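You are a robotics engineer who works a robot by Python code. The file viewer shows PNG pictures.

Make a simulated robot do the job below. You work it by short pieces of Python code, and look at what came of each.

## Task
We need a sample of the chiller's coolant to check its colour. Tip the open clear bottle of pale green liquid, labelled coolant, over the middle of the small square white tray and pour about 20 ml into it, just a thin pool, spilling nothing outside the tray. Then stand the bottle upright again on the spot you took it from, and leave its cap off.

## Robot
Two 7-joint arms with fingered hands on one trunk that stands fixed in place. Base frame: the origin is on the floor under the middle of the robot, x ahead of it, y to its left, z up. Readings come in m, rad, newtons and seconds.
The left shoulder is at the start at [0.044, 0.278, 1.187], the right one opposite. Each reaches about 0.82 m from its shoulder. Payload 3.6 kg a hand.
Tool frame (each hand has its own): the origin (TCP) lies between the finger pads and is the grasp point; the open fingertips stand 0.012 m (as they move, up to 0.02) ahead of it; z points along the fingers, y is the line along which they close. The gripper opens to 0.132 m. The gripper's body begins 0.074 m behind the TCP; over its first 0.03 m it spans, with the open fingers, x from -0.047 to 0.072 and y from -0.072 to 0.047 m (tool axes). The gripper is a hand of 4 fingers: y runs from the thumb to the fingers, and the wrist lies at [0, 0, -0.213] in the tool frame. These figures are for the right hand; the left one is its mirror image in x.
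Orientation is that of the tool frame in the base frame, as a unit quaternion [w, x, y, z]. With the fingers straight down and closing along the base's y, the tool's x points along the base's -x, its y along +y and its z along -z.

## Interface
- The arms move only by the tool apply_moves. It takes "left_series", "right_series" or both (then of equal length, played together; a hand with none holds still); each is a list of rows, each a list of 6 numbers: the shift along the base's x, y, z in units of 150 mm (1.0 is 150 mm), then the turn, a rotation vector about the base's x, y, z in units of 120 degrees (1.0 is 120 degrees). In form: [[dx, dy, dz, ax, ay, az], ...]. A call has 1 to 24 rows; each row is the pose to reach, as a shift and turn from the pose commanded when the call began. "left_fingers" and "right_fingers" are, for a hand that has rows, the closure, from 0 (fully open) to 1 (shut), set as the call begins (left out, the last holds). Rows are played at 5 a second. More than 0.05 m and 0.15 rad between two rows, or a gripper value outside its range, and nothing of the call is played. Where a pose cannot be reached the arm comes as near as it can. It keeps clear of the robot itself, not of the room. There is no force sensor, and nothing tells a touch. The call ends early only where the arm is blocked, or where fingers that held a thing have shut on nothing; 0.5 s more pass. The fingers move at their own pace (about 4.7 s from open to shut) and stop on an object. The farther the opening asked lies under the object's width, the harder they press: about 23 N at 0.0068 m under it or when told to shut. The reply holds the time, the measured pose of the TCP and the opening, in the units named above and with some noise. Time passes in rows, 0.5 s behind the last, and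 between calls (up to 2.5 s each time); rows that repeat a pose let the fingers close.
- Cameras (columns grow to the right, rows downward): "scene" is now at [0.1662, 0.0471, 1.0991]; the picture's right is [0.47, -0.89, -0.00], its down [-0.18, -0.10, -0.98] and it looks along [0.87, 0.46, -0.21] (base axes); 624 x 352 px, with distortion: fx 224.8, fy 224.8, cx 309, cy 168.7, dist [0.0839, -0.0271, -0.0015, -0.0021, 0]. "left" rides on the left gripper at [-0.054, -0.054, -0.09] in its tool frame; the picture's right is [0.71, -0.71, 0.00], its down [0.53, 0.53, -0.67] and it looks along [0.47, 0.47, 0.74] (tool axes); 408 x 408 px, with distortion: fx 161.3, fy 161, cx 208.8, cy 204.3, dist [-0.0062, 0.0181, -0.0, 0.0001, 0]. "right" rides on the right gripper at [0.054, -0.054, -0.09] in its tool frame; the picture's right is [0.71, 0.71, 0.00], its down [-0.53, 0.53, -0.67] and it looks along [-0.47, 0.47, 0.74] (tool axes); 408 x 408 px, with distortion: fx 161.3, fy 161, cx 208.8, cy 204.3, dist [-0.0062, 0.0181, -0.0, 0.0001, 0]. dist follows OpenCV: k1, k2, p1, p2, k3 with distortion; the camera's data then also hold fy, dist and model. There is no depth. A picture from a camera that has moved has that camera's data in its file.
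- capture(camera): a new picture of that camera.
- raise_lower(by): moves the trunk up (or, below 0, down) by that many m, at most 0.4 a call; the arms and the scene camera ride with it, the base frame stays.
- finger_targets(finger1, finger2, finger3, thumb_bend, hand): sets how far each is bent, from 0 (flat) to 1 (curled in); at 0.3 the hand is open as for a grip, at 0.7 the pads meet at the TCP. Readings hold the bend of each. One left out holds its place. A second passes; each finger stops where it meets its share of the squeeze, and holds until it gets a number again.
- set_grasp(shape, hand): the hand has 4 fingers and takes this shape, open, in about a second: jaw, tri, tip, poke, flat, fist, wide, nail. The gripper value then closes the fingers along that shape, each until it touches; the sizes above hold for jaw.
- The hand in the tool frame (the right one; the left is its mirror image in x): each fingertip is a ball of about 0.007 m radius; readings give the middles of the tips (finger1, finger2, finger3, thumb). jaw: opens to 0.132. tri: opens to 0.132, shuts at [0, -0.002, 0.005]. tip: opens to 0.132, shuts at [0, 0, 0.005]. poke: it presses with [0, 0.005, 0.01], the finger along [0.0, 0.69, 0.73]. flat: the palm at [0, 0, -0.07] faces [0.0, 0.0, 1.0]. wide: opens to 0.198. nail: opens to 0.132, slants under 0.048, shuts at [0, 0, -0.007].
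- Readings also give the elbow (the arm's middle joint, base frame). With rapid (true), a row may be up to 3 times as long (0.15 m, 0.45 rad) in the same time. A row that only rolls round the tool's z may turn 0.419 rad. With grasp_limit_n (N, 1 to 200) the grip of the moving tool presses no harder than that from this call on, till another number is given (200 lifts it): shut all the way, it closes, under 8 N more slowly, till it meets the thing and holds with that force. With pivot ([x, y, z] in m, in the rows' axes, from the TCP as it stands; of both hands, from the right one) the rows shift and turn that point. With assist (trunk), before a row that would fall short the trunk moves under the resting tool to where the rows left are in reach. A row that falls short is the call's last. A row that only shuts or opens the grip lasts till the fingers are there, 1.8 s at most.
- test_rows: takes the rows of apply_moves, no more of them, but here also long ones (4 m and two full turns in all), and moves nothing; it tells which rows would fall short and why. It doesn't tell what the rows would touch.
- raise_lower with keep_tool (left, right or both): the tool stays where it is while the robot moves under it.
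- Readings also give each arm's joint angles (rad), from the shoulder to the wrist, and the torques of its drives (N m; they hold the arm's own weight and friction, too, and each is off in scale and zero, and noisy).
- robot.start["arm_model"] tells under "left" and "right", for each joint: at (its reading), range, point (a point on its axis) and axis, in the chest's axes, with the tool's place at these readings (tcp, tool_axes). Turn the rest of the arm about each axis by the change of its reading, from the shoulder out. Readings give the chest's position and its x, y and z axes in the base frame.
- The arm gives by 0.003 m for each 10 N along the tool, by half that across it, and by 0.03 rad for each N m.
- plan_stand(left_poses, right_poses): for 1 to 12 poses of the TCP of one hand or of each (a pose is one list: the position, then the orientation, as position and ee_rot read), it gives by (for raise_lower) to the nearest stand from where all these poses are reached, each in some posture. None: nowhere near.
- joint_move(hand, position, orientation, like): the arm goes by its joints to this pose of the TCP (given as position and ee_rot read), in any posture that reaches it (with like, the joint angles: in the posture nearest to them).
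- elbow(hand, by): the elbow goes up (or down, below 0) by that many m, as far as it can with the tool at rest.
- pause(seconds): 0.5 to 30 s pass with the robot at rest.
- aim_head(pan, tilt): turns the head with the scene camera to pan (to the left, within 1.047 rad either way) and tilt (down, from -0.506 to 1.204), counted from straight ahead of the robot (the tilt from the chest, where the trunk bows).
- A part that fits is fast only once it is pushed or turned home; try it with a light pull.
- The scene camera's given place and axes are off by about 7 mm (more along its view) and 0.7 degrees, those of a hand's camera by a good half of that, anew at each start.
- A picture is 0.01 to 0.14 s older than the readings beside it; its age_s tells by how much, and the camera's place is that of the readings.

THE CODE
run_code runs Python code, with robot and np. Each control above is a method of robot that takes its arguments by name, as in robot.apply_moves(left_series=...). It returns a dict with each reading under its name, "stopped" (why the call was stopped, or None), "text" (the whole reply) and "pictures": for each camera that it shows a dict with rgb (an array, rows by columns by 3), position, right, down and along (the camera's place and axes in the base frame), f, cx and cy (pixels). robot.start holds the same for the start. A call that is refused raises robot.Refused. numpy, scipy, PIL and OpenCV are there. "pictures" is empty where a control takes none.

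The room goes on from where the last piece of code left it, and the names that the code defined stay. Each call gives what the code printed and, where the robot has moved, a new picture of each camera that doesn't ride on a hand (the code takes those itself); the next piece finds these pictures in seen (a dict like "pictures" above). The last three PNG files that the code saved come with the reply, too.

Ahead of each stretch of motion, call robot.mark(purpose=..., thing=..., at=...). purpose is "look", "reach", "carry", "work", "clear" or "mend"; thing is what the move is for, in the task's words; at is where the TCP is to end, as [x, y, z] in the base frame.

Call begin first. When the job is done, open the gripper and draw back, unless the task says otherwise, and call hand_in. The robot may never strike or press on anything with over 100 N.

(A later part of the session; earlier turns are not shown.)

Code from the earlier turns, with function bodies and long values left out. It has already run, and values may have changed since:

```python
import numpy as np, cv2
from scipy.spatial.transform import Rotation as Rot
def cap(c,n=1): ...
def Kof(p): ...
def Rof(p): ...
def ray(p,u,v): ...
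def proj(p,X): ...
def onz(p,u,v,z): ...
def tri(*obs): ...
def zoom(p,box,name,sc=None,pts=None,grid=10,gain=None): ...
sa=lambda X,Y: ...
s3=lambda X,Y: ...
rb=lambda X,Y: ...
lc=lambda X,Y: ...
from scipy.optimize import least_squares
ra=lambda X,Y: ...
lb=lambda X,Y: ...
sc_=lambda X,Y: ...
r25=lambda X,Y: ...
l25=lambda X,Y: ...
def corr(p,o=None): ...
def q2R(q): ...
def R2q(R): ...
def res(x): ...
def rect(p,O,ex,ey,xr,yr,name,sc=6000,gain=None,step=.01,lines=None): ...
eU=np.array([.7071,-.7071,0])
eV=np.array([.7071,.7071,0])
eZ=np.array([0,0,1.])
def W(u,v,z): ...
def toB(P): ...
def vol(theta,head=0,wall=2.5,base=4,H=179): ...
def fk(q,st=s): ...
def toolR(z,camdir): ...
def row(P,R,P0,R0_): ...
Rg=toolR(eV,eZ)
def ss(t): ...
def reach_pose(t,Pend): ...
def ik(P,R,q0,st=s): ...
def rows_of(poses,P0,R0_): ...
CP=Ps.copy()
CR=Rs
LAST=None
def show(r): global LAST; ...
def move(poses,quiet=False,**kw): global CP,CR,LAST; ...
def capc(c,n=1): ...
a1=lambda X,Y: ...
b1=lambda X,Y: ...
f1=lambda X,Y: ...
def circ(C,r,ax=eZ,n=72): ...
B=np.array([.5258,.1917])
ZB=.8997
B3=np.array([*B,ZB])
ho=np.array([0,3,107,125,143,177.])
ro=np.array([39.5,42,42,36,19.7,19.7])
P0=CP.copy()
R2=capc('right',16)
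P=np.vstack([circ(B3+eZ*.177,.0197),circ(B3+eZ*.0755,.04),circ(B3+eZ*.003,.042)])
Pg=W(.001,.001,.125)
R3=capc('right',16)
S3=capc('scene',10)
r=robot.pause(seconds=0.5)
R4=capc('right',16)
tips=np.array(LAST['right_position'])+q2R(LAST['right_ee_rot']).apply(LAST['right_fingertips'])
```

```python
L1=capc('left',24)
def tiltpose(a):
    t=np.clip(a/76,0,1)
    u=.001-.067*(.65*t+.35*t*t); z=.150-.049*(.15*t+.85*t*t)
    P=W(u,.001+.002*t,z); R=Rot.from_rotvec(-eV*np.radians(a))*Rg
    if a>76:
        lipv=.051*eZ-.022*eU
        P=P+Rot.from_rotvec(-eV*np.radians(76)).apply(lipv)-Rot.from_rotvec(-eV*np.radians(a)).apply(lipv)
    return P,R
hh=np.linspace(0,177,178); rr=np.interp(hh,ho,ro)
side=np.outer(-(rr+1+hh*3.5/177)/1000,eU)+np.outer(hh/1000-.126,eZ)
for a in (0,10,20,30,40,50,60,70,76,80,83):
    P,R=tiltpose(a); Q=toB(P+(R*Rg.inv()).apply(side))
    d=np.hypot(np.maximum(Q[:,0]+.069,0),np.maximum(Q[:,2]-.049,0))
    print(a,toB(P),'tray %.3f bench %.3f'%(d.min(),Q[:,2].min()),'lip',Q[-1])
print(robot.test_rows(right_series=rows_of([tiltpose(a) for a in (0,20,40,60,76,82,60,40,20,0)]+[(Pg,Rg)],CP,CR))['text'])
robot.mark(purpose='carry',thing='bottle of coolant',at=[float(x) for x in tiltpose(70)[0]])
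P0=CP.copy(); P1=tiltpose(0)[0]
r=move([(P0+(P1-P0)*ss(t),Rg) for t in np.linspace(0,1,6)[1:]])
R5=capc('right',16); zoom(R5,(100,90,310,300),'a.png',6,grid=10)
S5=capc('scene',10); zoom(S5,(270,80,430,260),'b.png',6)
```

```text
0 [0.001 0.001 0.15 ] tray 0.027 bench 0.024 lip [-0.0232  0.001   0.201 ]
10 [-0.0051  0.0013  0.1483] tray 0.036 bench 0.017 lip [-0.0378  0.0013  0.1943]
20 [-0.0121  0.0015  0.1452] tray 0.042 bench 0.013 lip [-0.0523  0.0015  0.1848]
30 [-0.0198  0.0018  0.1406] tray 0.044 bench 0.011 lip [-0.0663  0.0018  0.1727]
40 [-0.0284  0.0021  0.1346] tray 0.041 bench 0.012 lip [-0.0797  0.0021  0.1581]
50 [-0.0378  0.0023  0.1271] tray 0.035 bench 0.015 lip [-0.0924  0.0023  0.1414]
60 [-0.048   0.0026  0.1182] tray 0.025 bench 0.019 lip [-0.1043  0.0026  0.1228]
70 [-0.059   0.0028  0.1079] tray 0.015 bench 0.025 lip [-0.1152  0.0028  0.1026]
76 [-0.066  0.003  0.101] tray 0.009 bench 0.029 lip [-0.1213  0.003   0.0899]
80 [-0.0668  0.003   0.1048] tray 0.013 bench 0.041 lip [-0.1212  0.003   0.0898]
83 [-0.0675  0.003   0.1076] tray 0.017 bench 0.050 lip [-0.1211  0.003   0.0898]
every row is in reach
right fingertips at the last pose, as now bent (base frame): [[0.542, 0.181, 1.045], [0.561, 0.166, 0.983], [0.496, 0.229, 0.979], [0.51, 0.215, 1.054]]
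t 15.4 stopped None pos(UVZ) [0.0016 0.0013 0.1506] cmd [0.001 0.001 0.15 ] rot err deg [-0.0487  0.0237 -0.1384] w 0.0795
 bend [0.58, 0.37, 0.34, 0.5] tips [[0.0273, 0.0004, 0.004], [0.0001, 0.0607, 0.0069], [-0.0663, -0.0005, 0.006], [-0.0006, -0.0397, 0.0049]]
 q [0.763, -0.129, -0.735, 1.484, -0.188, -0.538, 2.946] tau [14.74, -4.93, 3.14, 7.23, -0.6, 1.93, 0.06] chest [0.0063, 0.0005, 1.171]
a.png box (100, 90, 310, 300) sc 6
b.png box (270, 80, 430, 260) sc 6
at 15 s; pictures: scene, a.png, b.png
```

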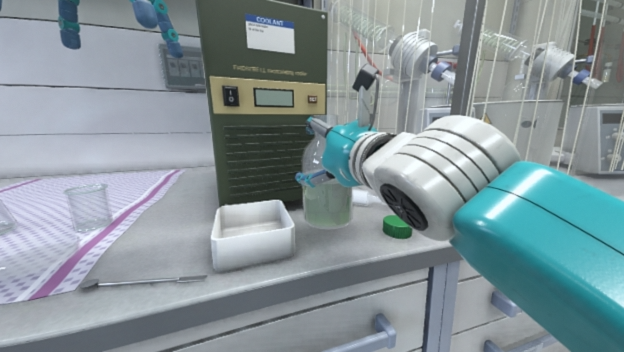

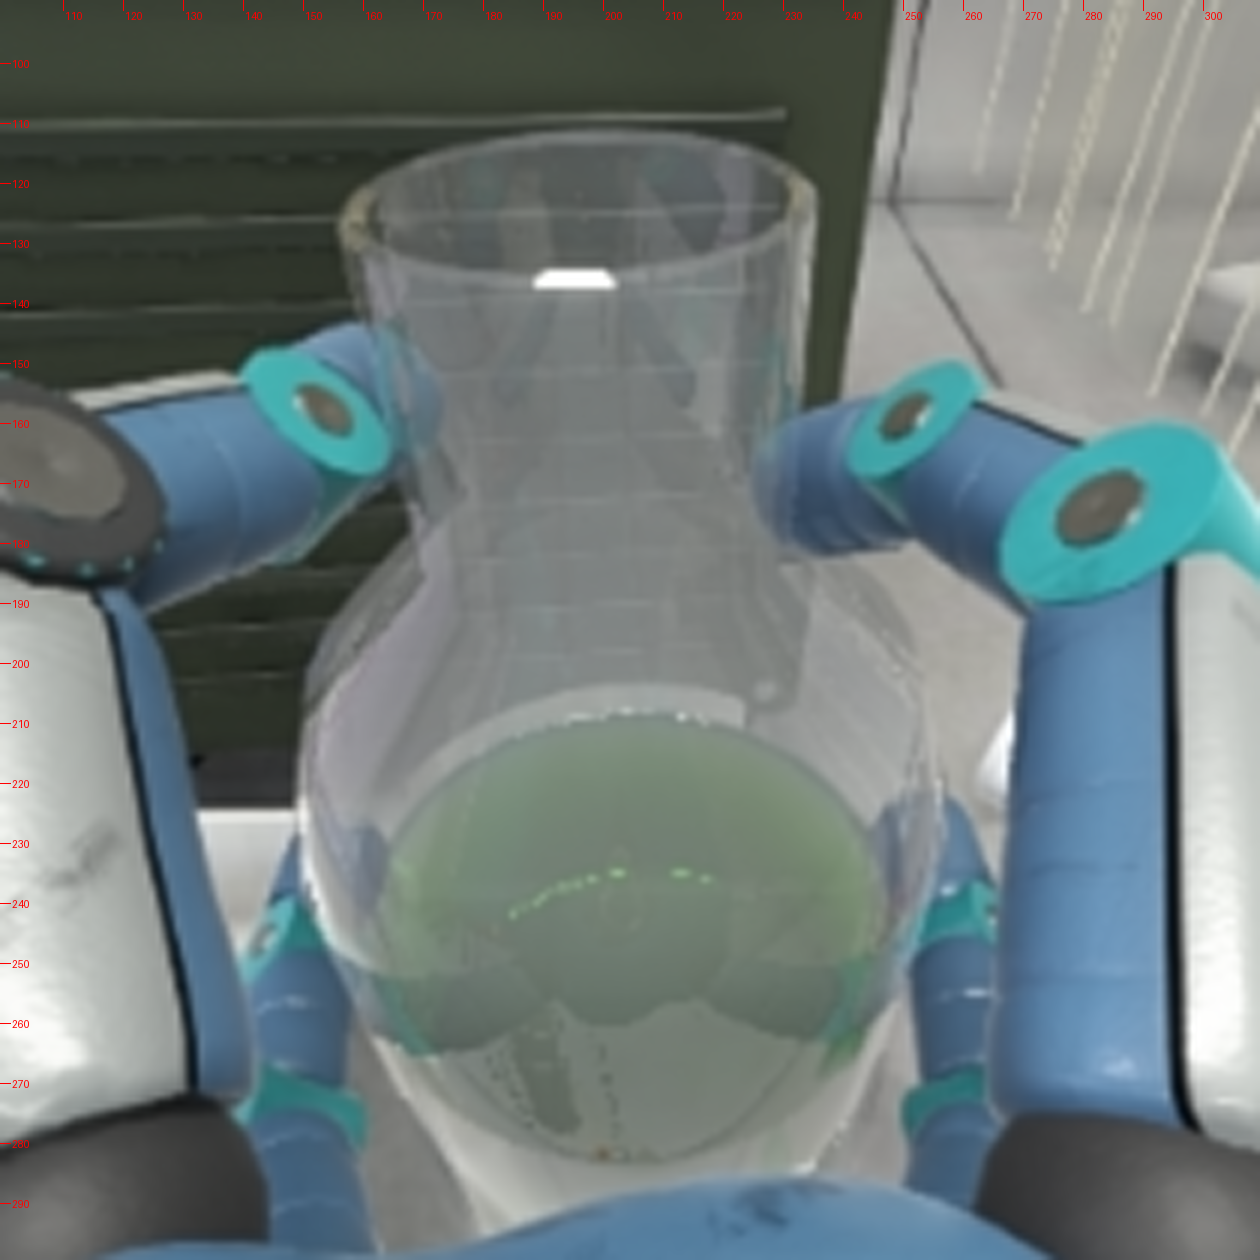

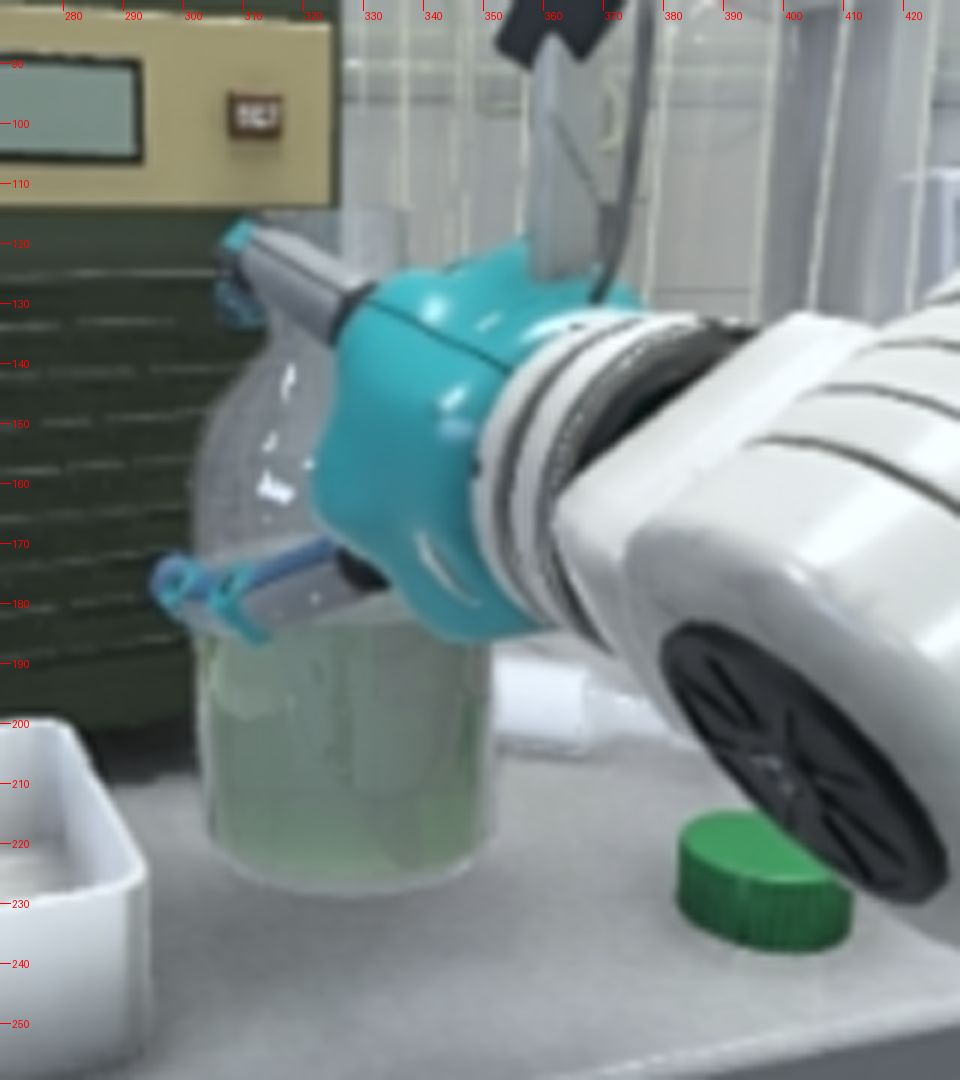

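```python
V=lambda th,head=0: vol(th,head,wall=2.1,base=3.5,H=177)
V0=np.pi*39.9**2*72/1000; print(V0,[(t,round(V(t))) for t in range(72,84)])
robot.mark(purpose='work',thing='pour coolant from the bottle into the white tray',at=[float(x) for x in tiltpose(78)[0]])
A=66.
r=move([tiltpose(A*ss(t)) for t in np.linspace(0,1,23)[1:]])
def look(n=6):
    global Rn,Sn,Ln
    Rn=capc('right',n); Sn=capc('scene',n); Ln=capc('left',n)
look()
zoom(Rn,(0,0,408,408),'a.png',3,grid=20); zoom(Sn,(180,110,420,290),'b.png',5); zoom(Ln,(110,0,270,100),'c.png',6)
```

```text
360.104178271787 [(72, 485), (73, 468), (74, 450), (75, 431), (76, 412), (77, 392), (78, 372), (79, 352), (80, 332), (81, 312), (82, 292), (83, 272)]
t 20.3 stopped None pos(UVZ) [-0.0551  0.0018  0.1124] cmd [-0.0545  0.0027  0.1122] rot err deg [-0.2567  0.2218 -0.3278] w 0.0799
 bend [0.58, 0.37, 0.34, 0.5] tips [[0.0273, 0.0004, 0.004], [-0.0005, 0.0597, 0.0077], [-0.0674, 0.0003, 0.0046], [-0.0006, -0.0397, 0.0049]]
 q [0.871, -0.094, -1.026, 1.408, -0.529, -0.623, 2.368] tau [14.86, -5.22, 4.91, 5.96, -1.35, 0.9, -0.31] chest [0.0062, 0.0006, 1.1709]
a.png box (0, 0, 408, 408) sc 3
b.png box (180, 110, 420, 290) sc 5
c.png box (110, 0, 270, 100) sc 6
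at 20 s; pictures: scene, a.png, b.png, c.png
```

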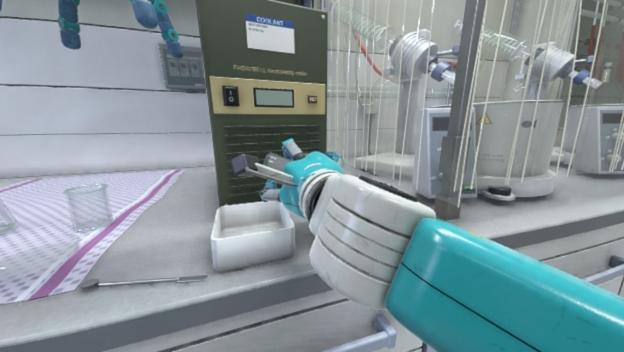

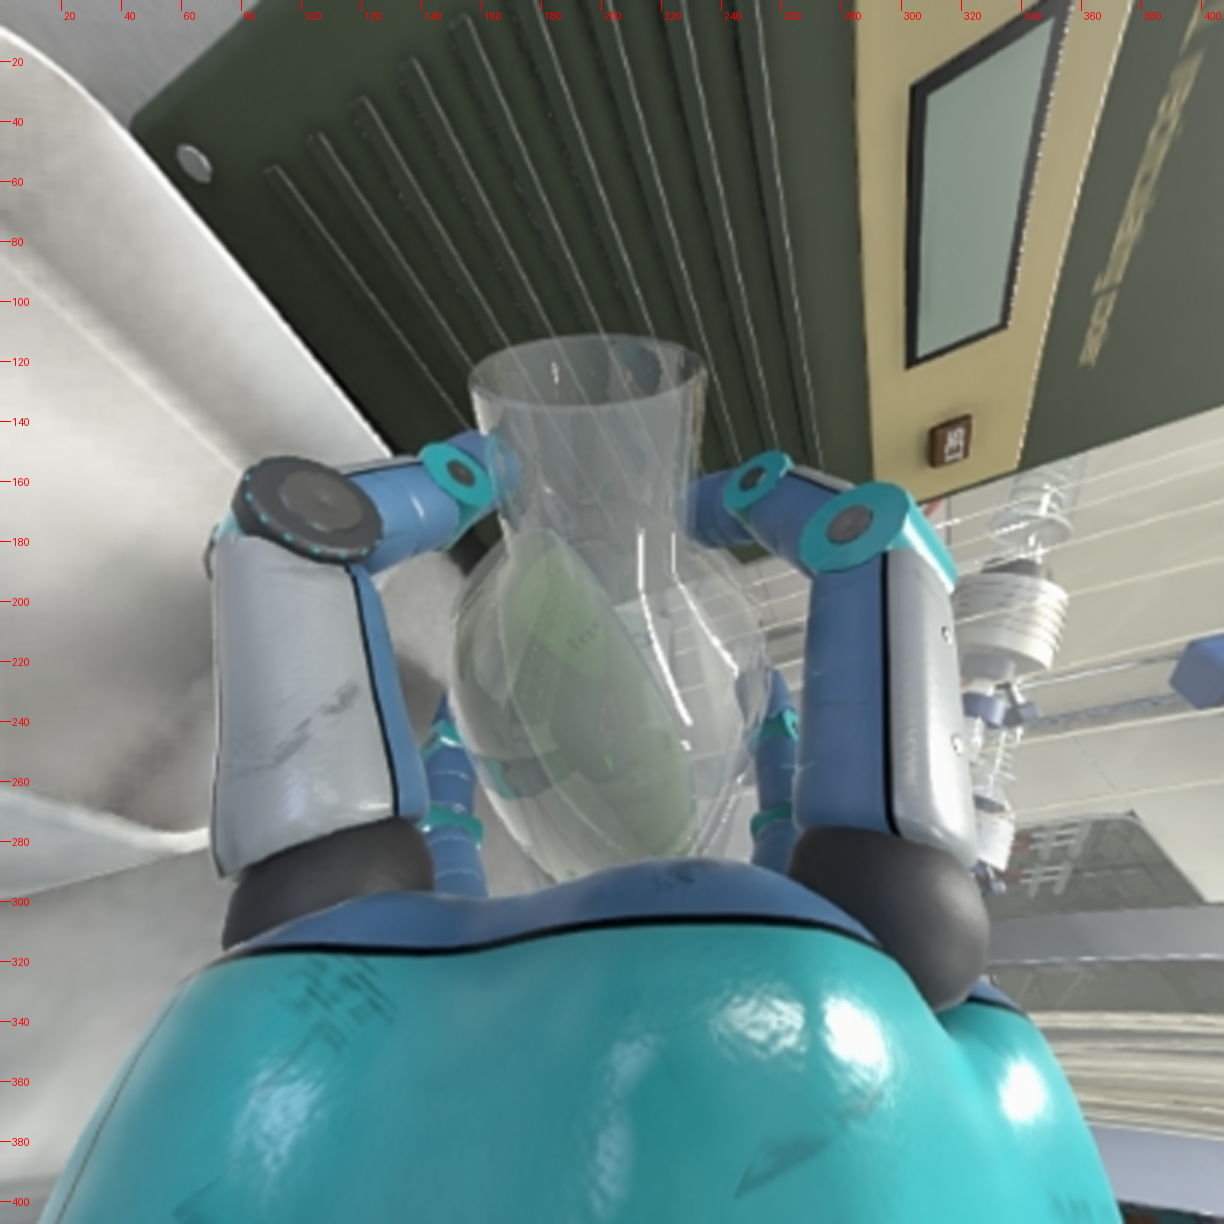

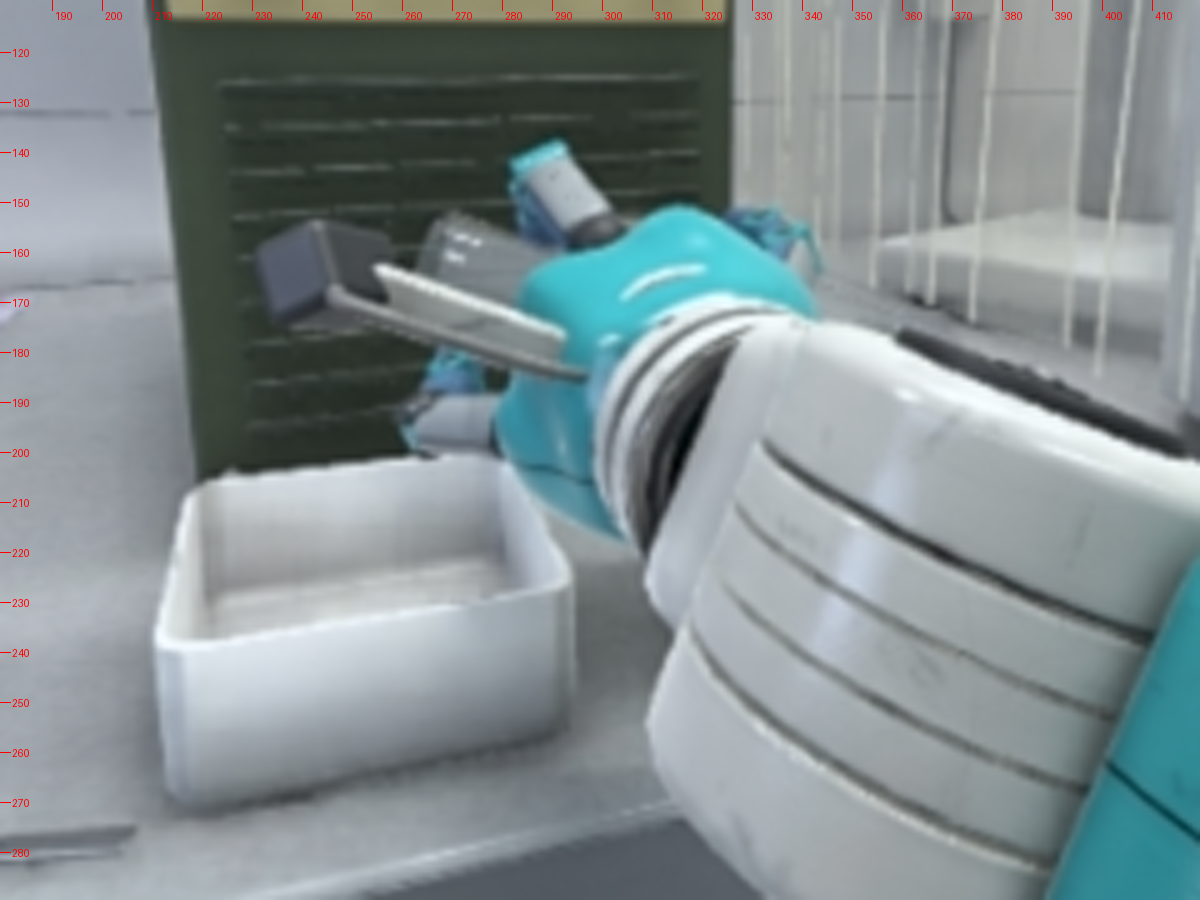

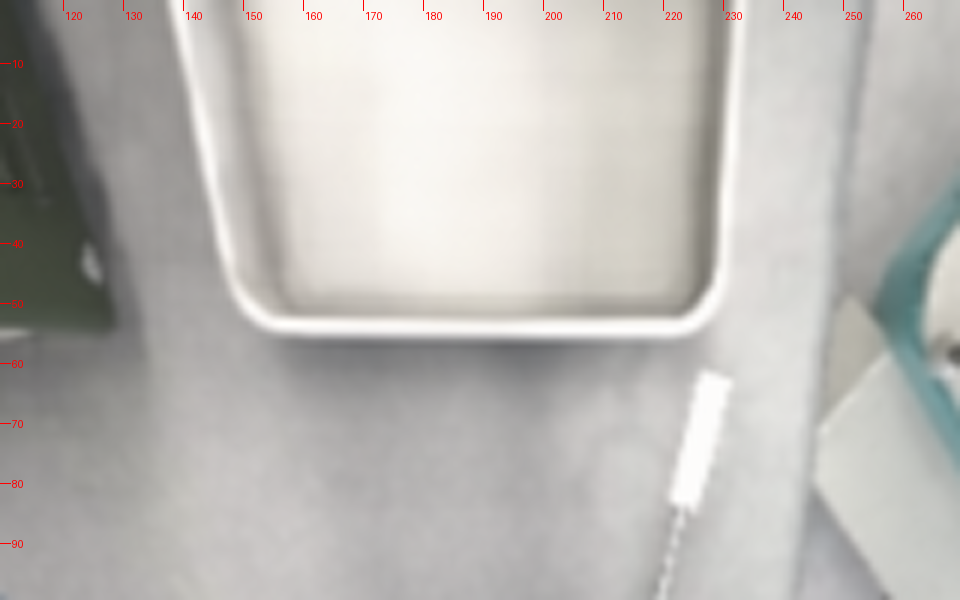

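```python
# camera in the tool frame
def tool_cam(p):
    q=dict(p); q['position']=np.array([.054,-.054,-.09])
    al=np.array([-.473,.473,.7433]); al/=np.linalg.norm(al); ri=np.array([1,1,0])/2**.5
    q['right'],q['down'],q['along']=ri,np.cross(al,ri),al; q['cam']='right'
    return corr(q)
tU,tV,tZ=[Rg.inv().apply(e) for e in (eU,eV,eZ)]
def dcurve(C,pts):
    from scipy.spatial import cKDTree
    out=[]
    for p in pts:
        i=np.argmin(np.linalg.norm(C-p,axis=1)); t=C[(i+1)%len(C)]-C[i-1]; t/=np.linalg.norm(t); d=p-C[i]; out.append(t[0]*d[1]-t[1]*d[0])
    return np.array(out)
def tcirc(C,r,ax,n=240):
    a=np.linspace(0,2*np.pi,n,endpoint=False); e1=np.cross(ax,tV); e1/=np.linalg.norm(e1); e2=np.cross(ax,e1)
    return np.array(C)+r*(np.cos(a)[:,None]*e1+np.sin(a)[:,None]*e2)
TC=tool_cam(R5)
z6=lambda L:np.array([(100+X/6-.5,90+Y/6-.5) for X,Y in L])
mp=z6([(338,228),(400,160),(500,135),(610,127),(720,138),(790,165),(817,200),(575,289)])
lp=z6([(630,711),(520,733),(720,722),(440,785),(830,790),(378,900),(881,900),(620,1163),(500,1125),(760,1115)])
f=least_squares(lambda x:dcurve(proj(TC,tcirc(x[0]*tU+x[1]*tV+x[2]*tZ,.0197,tZ-.04*tU)),mp),[0,0,.05],x_scale=.001,diff_step=None); print('mouth',f.x,f.fun); Mt=f.x
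g=least_squares(lambda x:dcurve(proj(TC,tcirc(x[0]*tU+x[1]*tV+x[2]*tZ,.0399,tZ)),lp),[0,0,-.05],x_scale=.001); print('liquid',g.x,g.fun)
print('lean deg',np.degrees((f.x-g.x)[:2]/(f.x-g.x)[2]))
from scipy.optimize import brentq
def surf(Rh,Vml,M=Mt,lean=(-2.3,0)):
    ax=tZ+np.radians(lean[0])*tU+np.radians(lean[1])*tV; ax/=np.linalg.norm(ax); up=Rh.inv().apply(eZ)
    th=np.degrees(np.arccos(ax@up)); head=brentq(lambda h:V(th,h)-Vml,-150,30)
    e1=up-ax*(ax@up); e1/=np.linalg.norm(e1); e2=np.cross(ax,e1); M3=M[0]*tU+M[1]*tV+M[2]*tZ
    h=np.linspace(3.5,177,120); r=np.interp(h,ho,ro)-2.1; t=np.radians(th); x=(177*np.cos(t)-r[-1]*np.sin(t)+head-h*np.cos(t))/np.sin(t); k=abs(x)<r
    y=np.sqrt(r[k]**2-x[k]**2); P=M3+np.outer(h[k]-177,ax)/1000+np.outer(x[k],e1)/1000
    print('theta',th,'head',head)
    return np.vstack([P+np.outer(y,e2)/1000,P-np.outer(y,e2)/1000,tcirc(M3,.0197,ax,40),tcirc(M3-.07*ax,.042,ax,40)])
R6=capc('right',24); S6=capc('scene',16); L6=capc('left',16)
zoom(R6,(130,100,280,300),'a.png',7,gain=(60,200),pts=proj(TC,surf(CR,360,lean=(-1.8,0))))
zoom(R6,(130,100,280,300),'b.png',7,gain=(60,200))
```

```text
mouth [-0.0052 -0.0051  0.0528] [-0.8432  0.7546  1.001   0.882   0.2459 -0.8542 -0.2167  1.8406]
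liquid [-0.0023 -0.0006 -0.049 ] [ 0.5008  0.3634  0.7623 -0.0849  0.1971 -1.0742 -0.9009  1.7101 -0.1636 -0.8598]
lean deg [-1.6794 -2.5404]
theta 67.79875798606392 head -20.331165578834447
a.png box (130, 100, 280, 300) sc 7
b.png box (130, 100, 280, 300) sc 7
at 20 s; pictures: a.png, b.png
```

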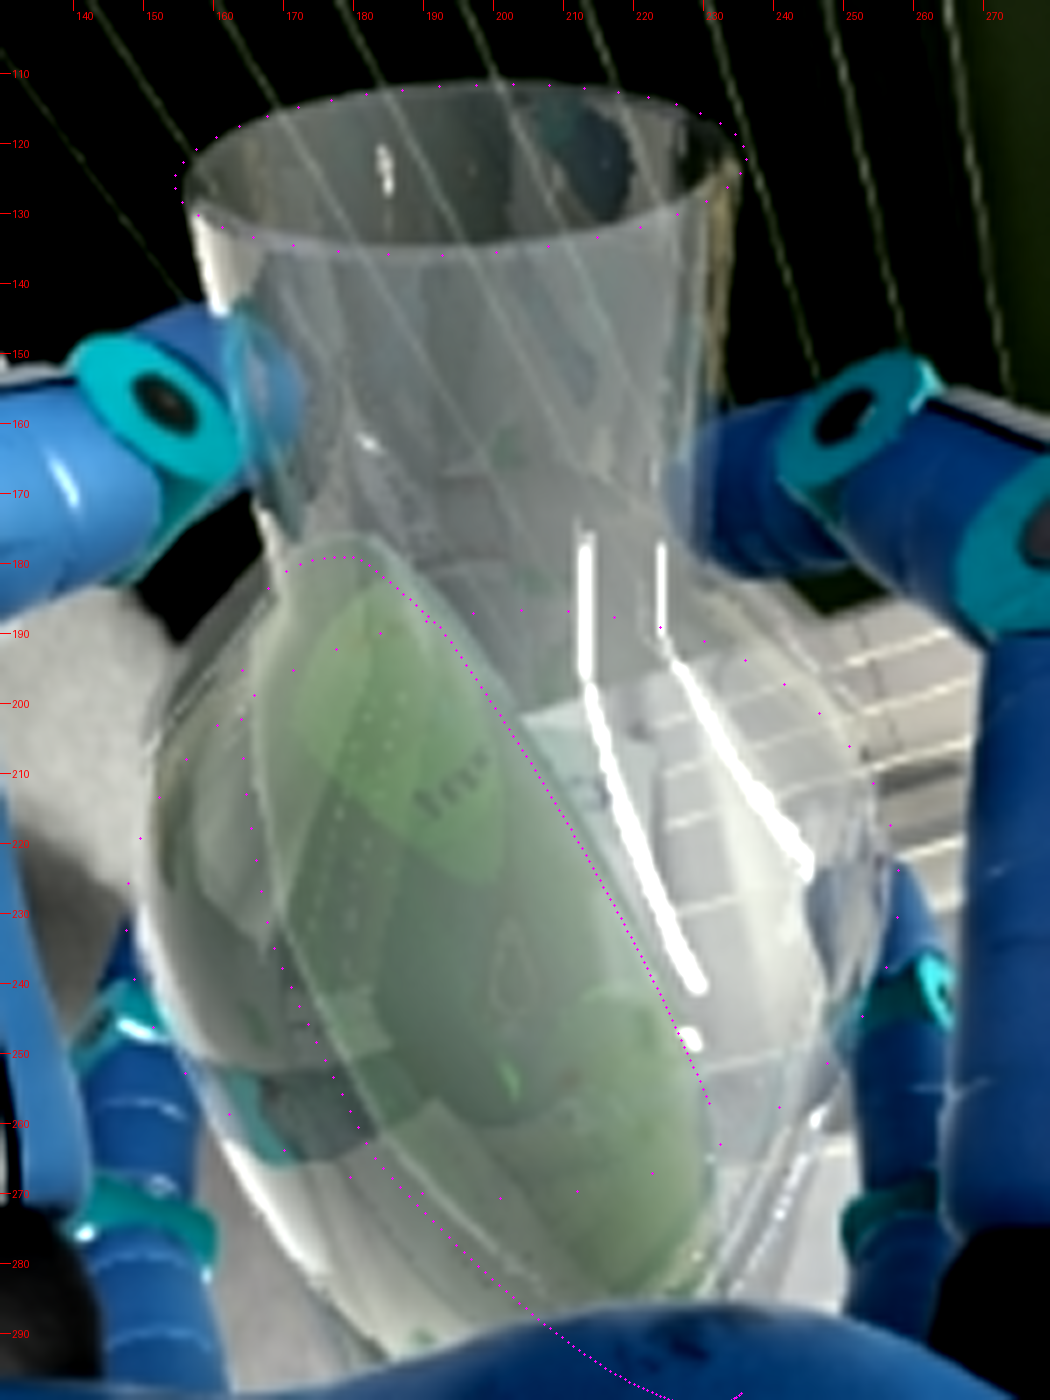

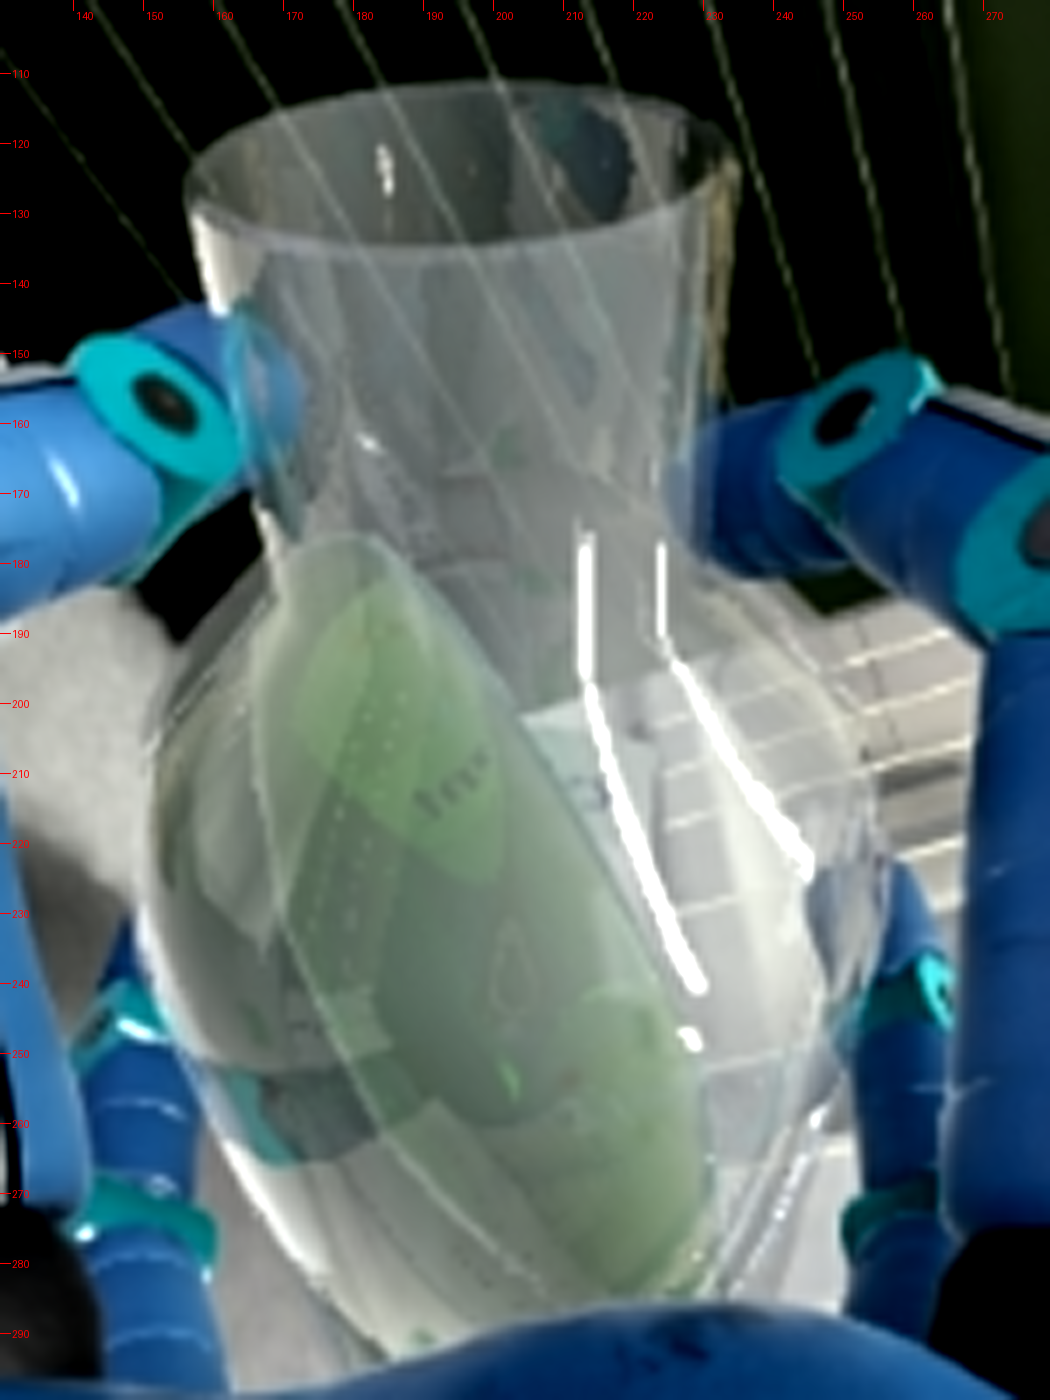

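```python
LOG=[]
def hand_angle(r):
    a=q2R(r['right_ee_rot']).apply(tZ); b=fk(r['right_joint angles'],r)[1].apply(tZ)
    return np.degrees(np.arccos(a[2])).round(2),np.degrees(np.arccos(b[2])).round(2)
def tilt_to(a,n,hold=0):
    global A
    r=move([tiltpose(A+(a-A)*ss(t)) for t in np.linspace(0,1,n+1)[1:]]+[tiltpose(a)]*hold,quiet=True); A=a
    print('t',r['clock'],'A',A,hand_angle(r),toB(r['right_position']),r['stopped']); LOG.append((r['clock'],A,hand_angle(r))); return r
r=tilt_to(74.5,8); show(r)
look(10)
zoom(Rn,(130,100,280,300),'a.png',7,gain=(60,200),pts=proj(TC,surf(CR,360,M=Mt+[0,.002,0],lean=(-1.0,-1))))
zoom(Sn,(180,110,420,290),'b.png',5); zoom(Rn,(0,0,408,408),'c.png',3,grid=20)
```

```text
t 22.4 A 74.5 (np.float64(74.35), np.float64(74.25)) [-0.0654  0.0033  0.1044] None
t 22.4 stopped None pos(UVZ) [-0.0654  0.0033  0.1044] cmd [-0.0642  0.003   0.1028] rot err deg [-0.1446  0.1479 -0.1913] w 0.0757
 bend [0.59, 0.38, 0.34, 0.5] tips [[0.0263, 0.0, 0.004], [-0.0003, 0.0597, 0.0049], [-0.0661, 0.0, 0.004], [-0.0002, -0.0381, 0.0049]]
 q [0.895, -0.099, -1.08, 1.379, -0.583, -0.642, 2.323] tau [14.7, -4.41, 4.65, 5.23, -1.5, 0.7, -0.25] chest [0.0063, 0.0006, 1.1707]
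theta 75.50143017495493 head -5.745860161214629
a.png box (130, 100, 280, 300) sc 7
b.png box (180, 110, 420, 290) sc 5
c.png box (0, 0, 408, 408) sc 3
at 23 s; pictures: scene, a.png, b.png, c.png
```

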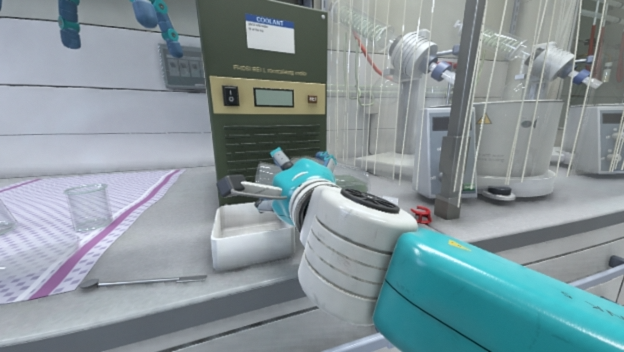

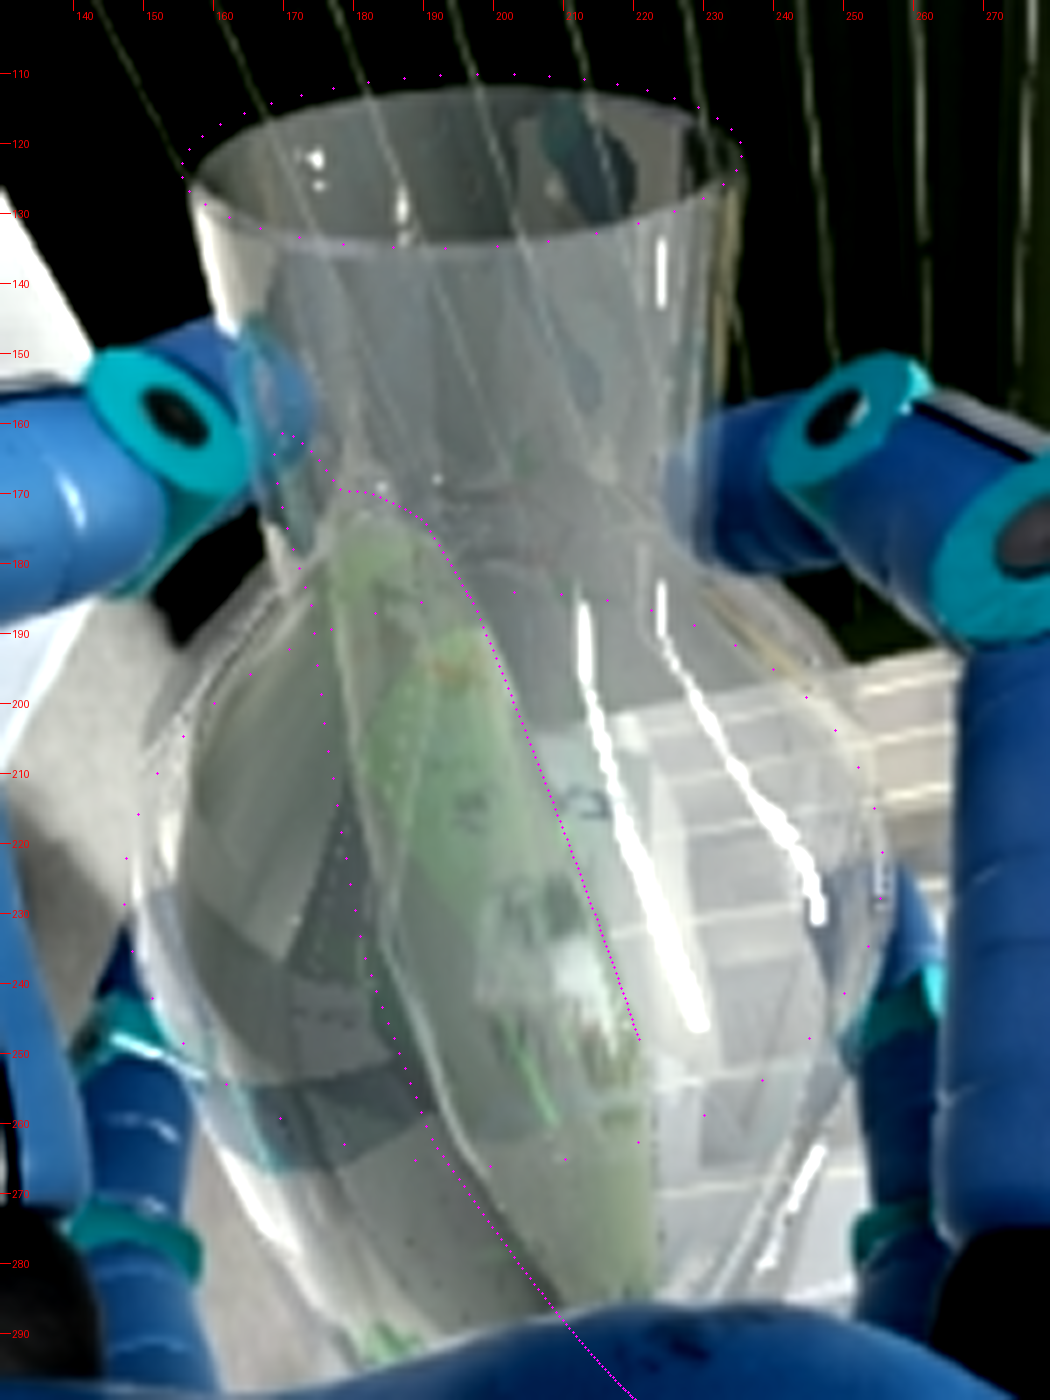

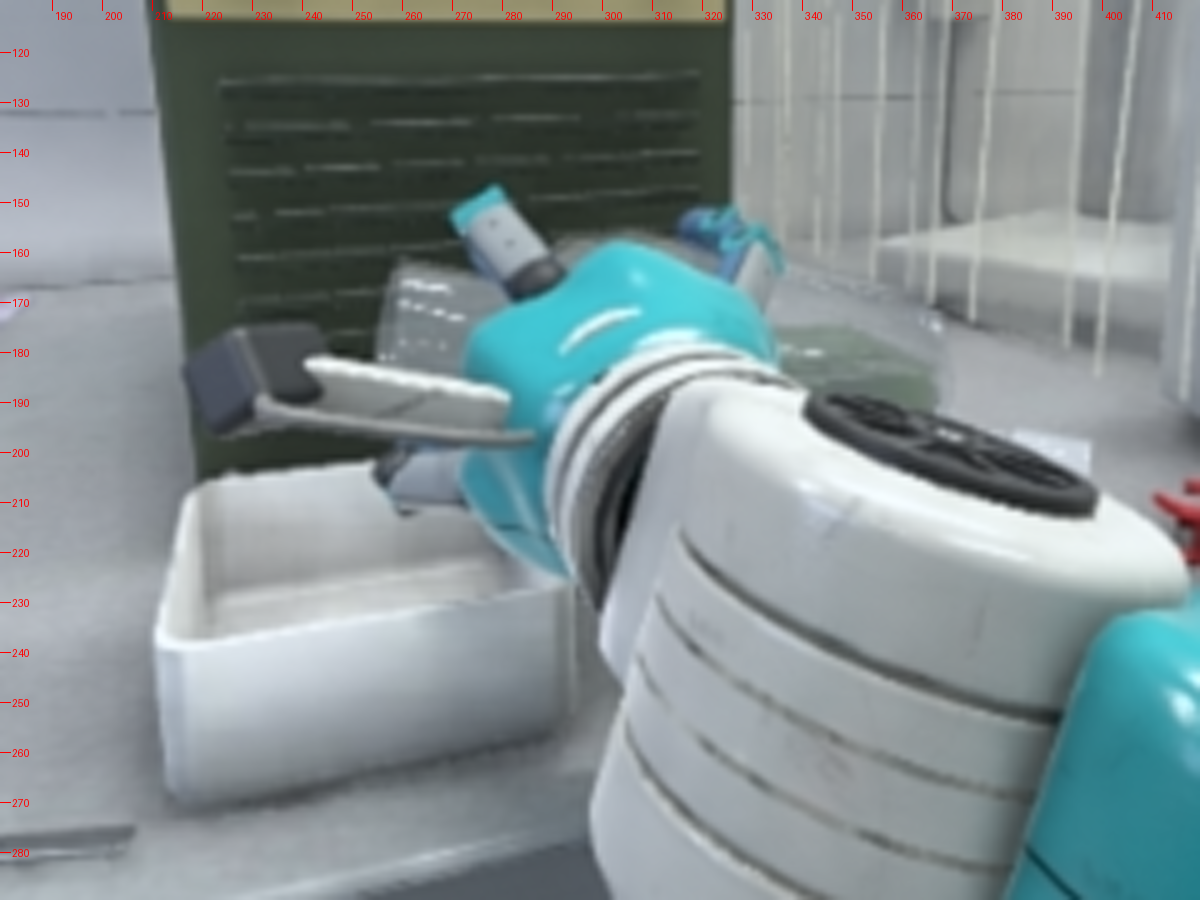

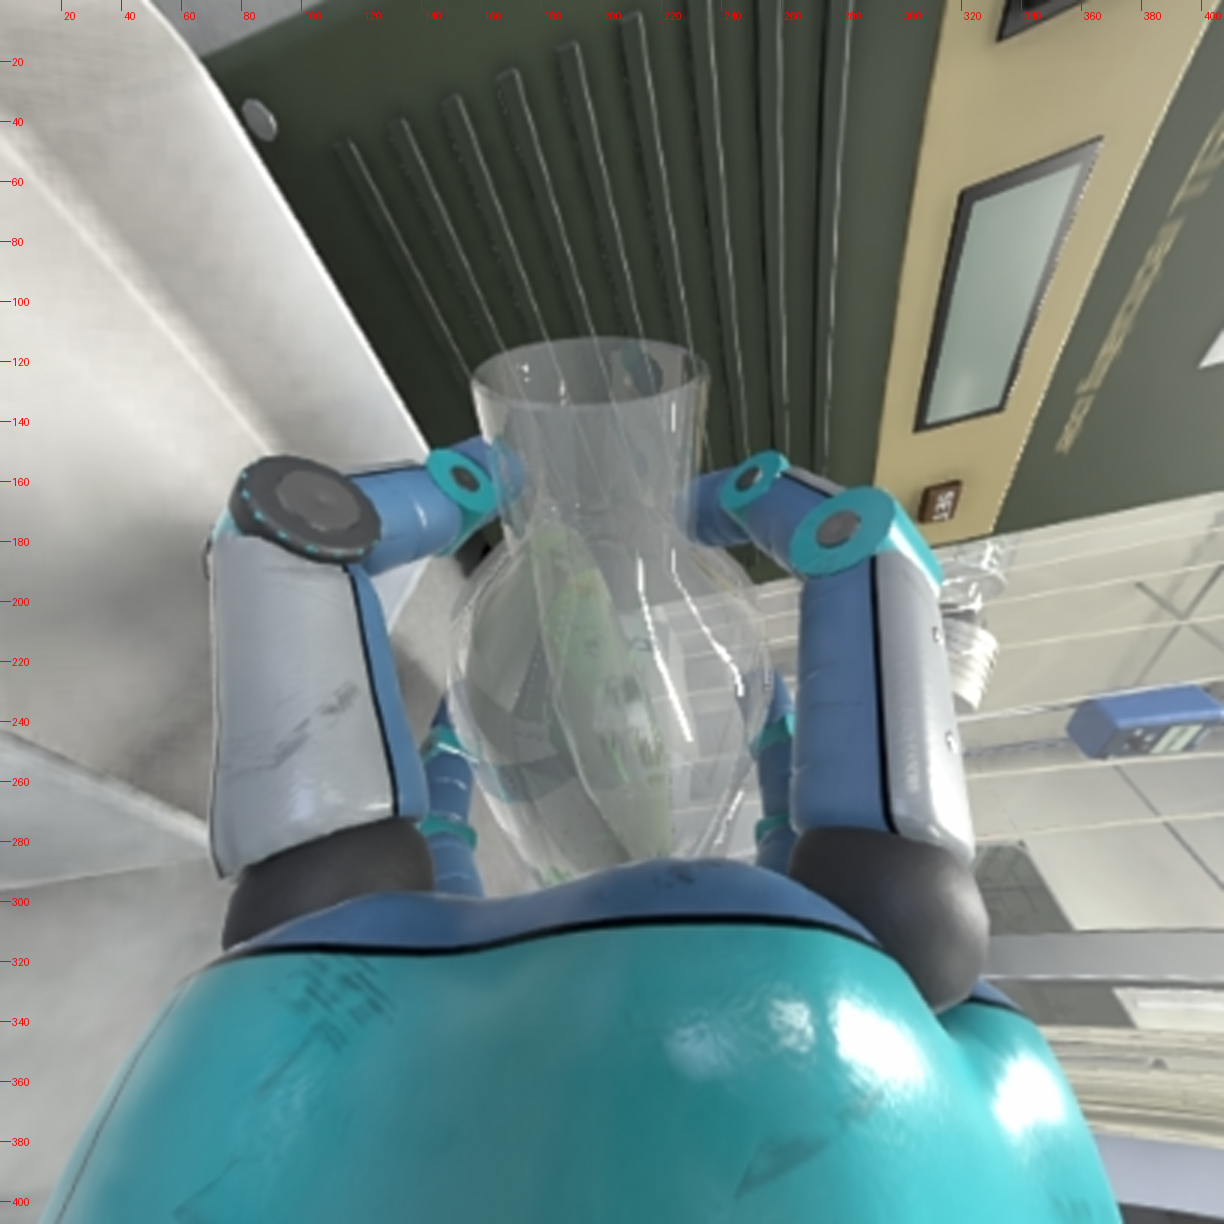

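```python
R7,S7,L7=capc('right',20),capc('scene',16),capc('left',20)
def metric(Rp,Lp):
    a=Rp['rgb'][112:136,143:153].mean((1,2)); l=Lp['rgb'][2:45,162:218]; g=(l[...,1]-.5*(l[...,0]+l[...,2]))/l[...,1]*100
    return round(a.max()-np.median(a),1),round(g.mean(),2),round(cv2.blur(g,(5,5)).max(),2)
m0=metric(R7,L7); print(m0,metric(capc('right',2),capc('left',2)))
HIST=[]
for a,n in [(75.8,2),(76.3,1),(76.8,1),(77.2,1),(77.6,1),(78.0,1)]:
    r=tilt_to(a,n); Rn=capc('right',2); Ln=capc('left',2); m=metric(Rn,Ln); print('  ',m,r['right_gripper_width']); HIST.append((r['clock'],A,Rn,Ln))
    if m[0]>m0[0]+10 or m[2]>m0[2]+1.2: break
Sn=capc('scene',2)
zoom(Rn,(0,40,280,300),'a.png',5); zoom(Sn,(180,110,420,290),'b.png',5); zoom(Ln,(110,0,270,100),'c.png',6)
```

```text
(np.float64(4.1), np.float64(0.51), np.float64(1.3)) (np.float64(4.0), np.float64(0.47), np.float64(1.5))
t 23.5 A 75.8 (np.float64(75.9), np.float64(75.95)) [-0.066   0.0028  0.1024] None
   (np.float64(1.0), np.float64(0.48), np.float64(1.48)) 0.0757
t 24.6 A 76.3 (np.float64(76.33), np.float64(76.26)) [-0.0667  0.0035  0.1027] None
   (np.float64(0.9), np.float64(0.47), np.float64(1.45)) 0.0757
t 25.7 A 76.8 (np.float64(76.64), np.float64(76.65)) [-0.067   0.0028  0.1037] None
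   (np.float64(3.0), np.float64(0.56), np.float64(1.45)) 0.0757
t 26.8 A 77.2 (np.float64(76.73), np.float64(76.77)) [-0.0676  0.002   0.103 ] None
   (np.float64(0.8), np.float64(0.48), np.float64(1.44)) 0.0757
t 27.6 A 77.6 (np.float64(77.12), np.float64(77.1)) [-0.0675  0.0021  0.1033] None
   (np.float64(0.9), np.float64(0.46), np.float64(1.42)) 0.0757
t 29.0 A 78.0 (np.float64(77.56), np.float64(77.7)) [-0.0689  0.0023  0.1043] None
   (np.float64(20.6), np.float64(0.69), np.float64(4.52)) 0.0757
a.png box (0, 40, 280, 300) sc 5
b.png box (180, 110, 420, 290) sc 5
c.png box (110, 0, 270, 100) sc 6
at 30 s; pictures: scene, a.png, b.png, c.png
```

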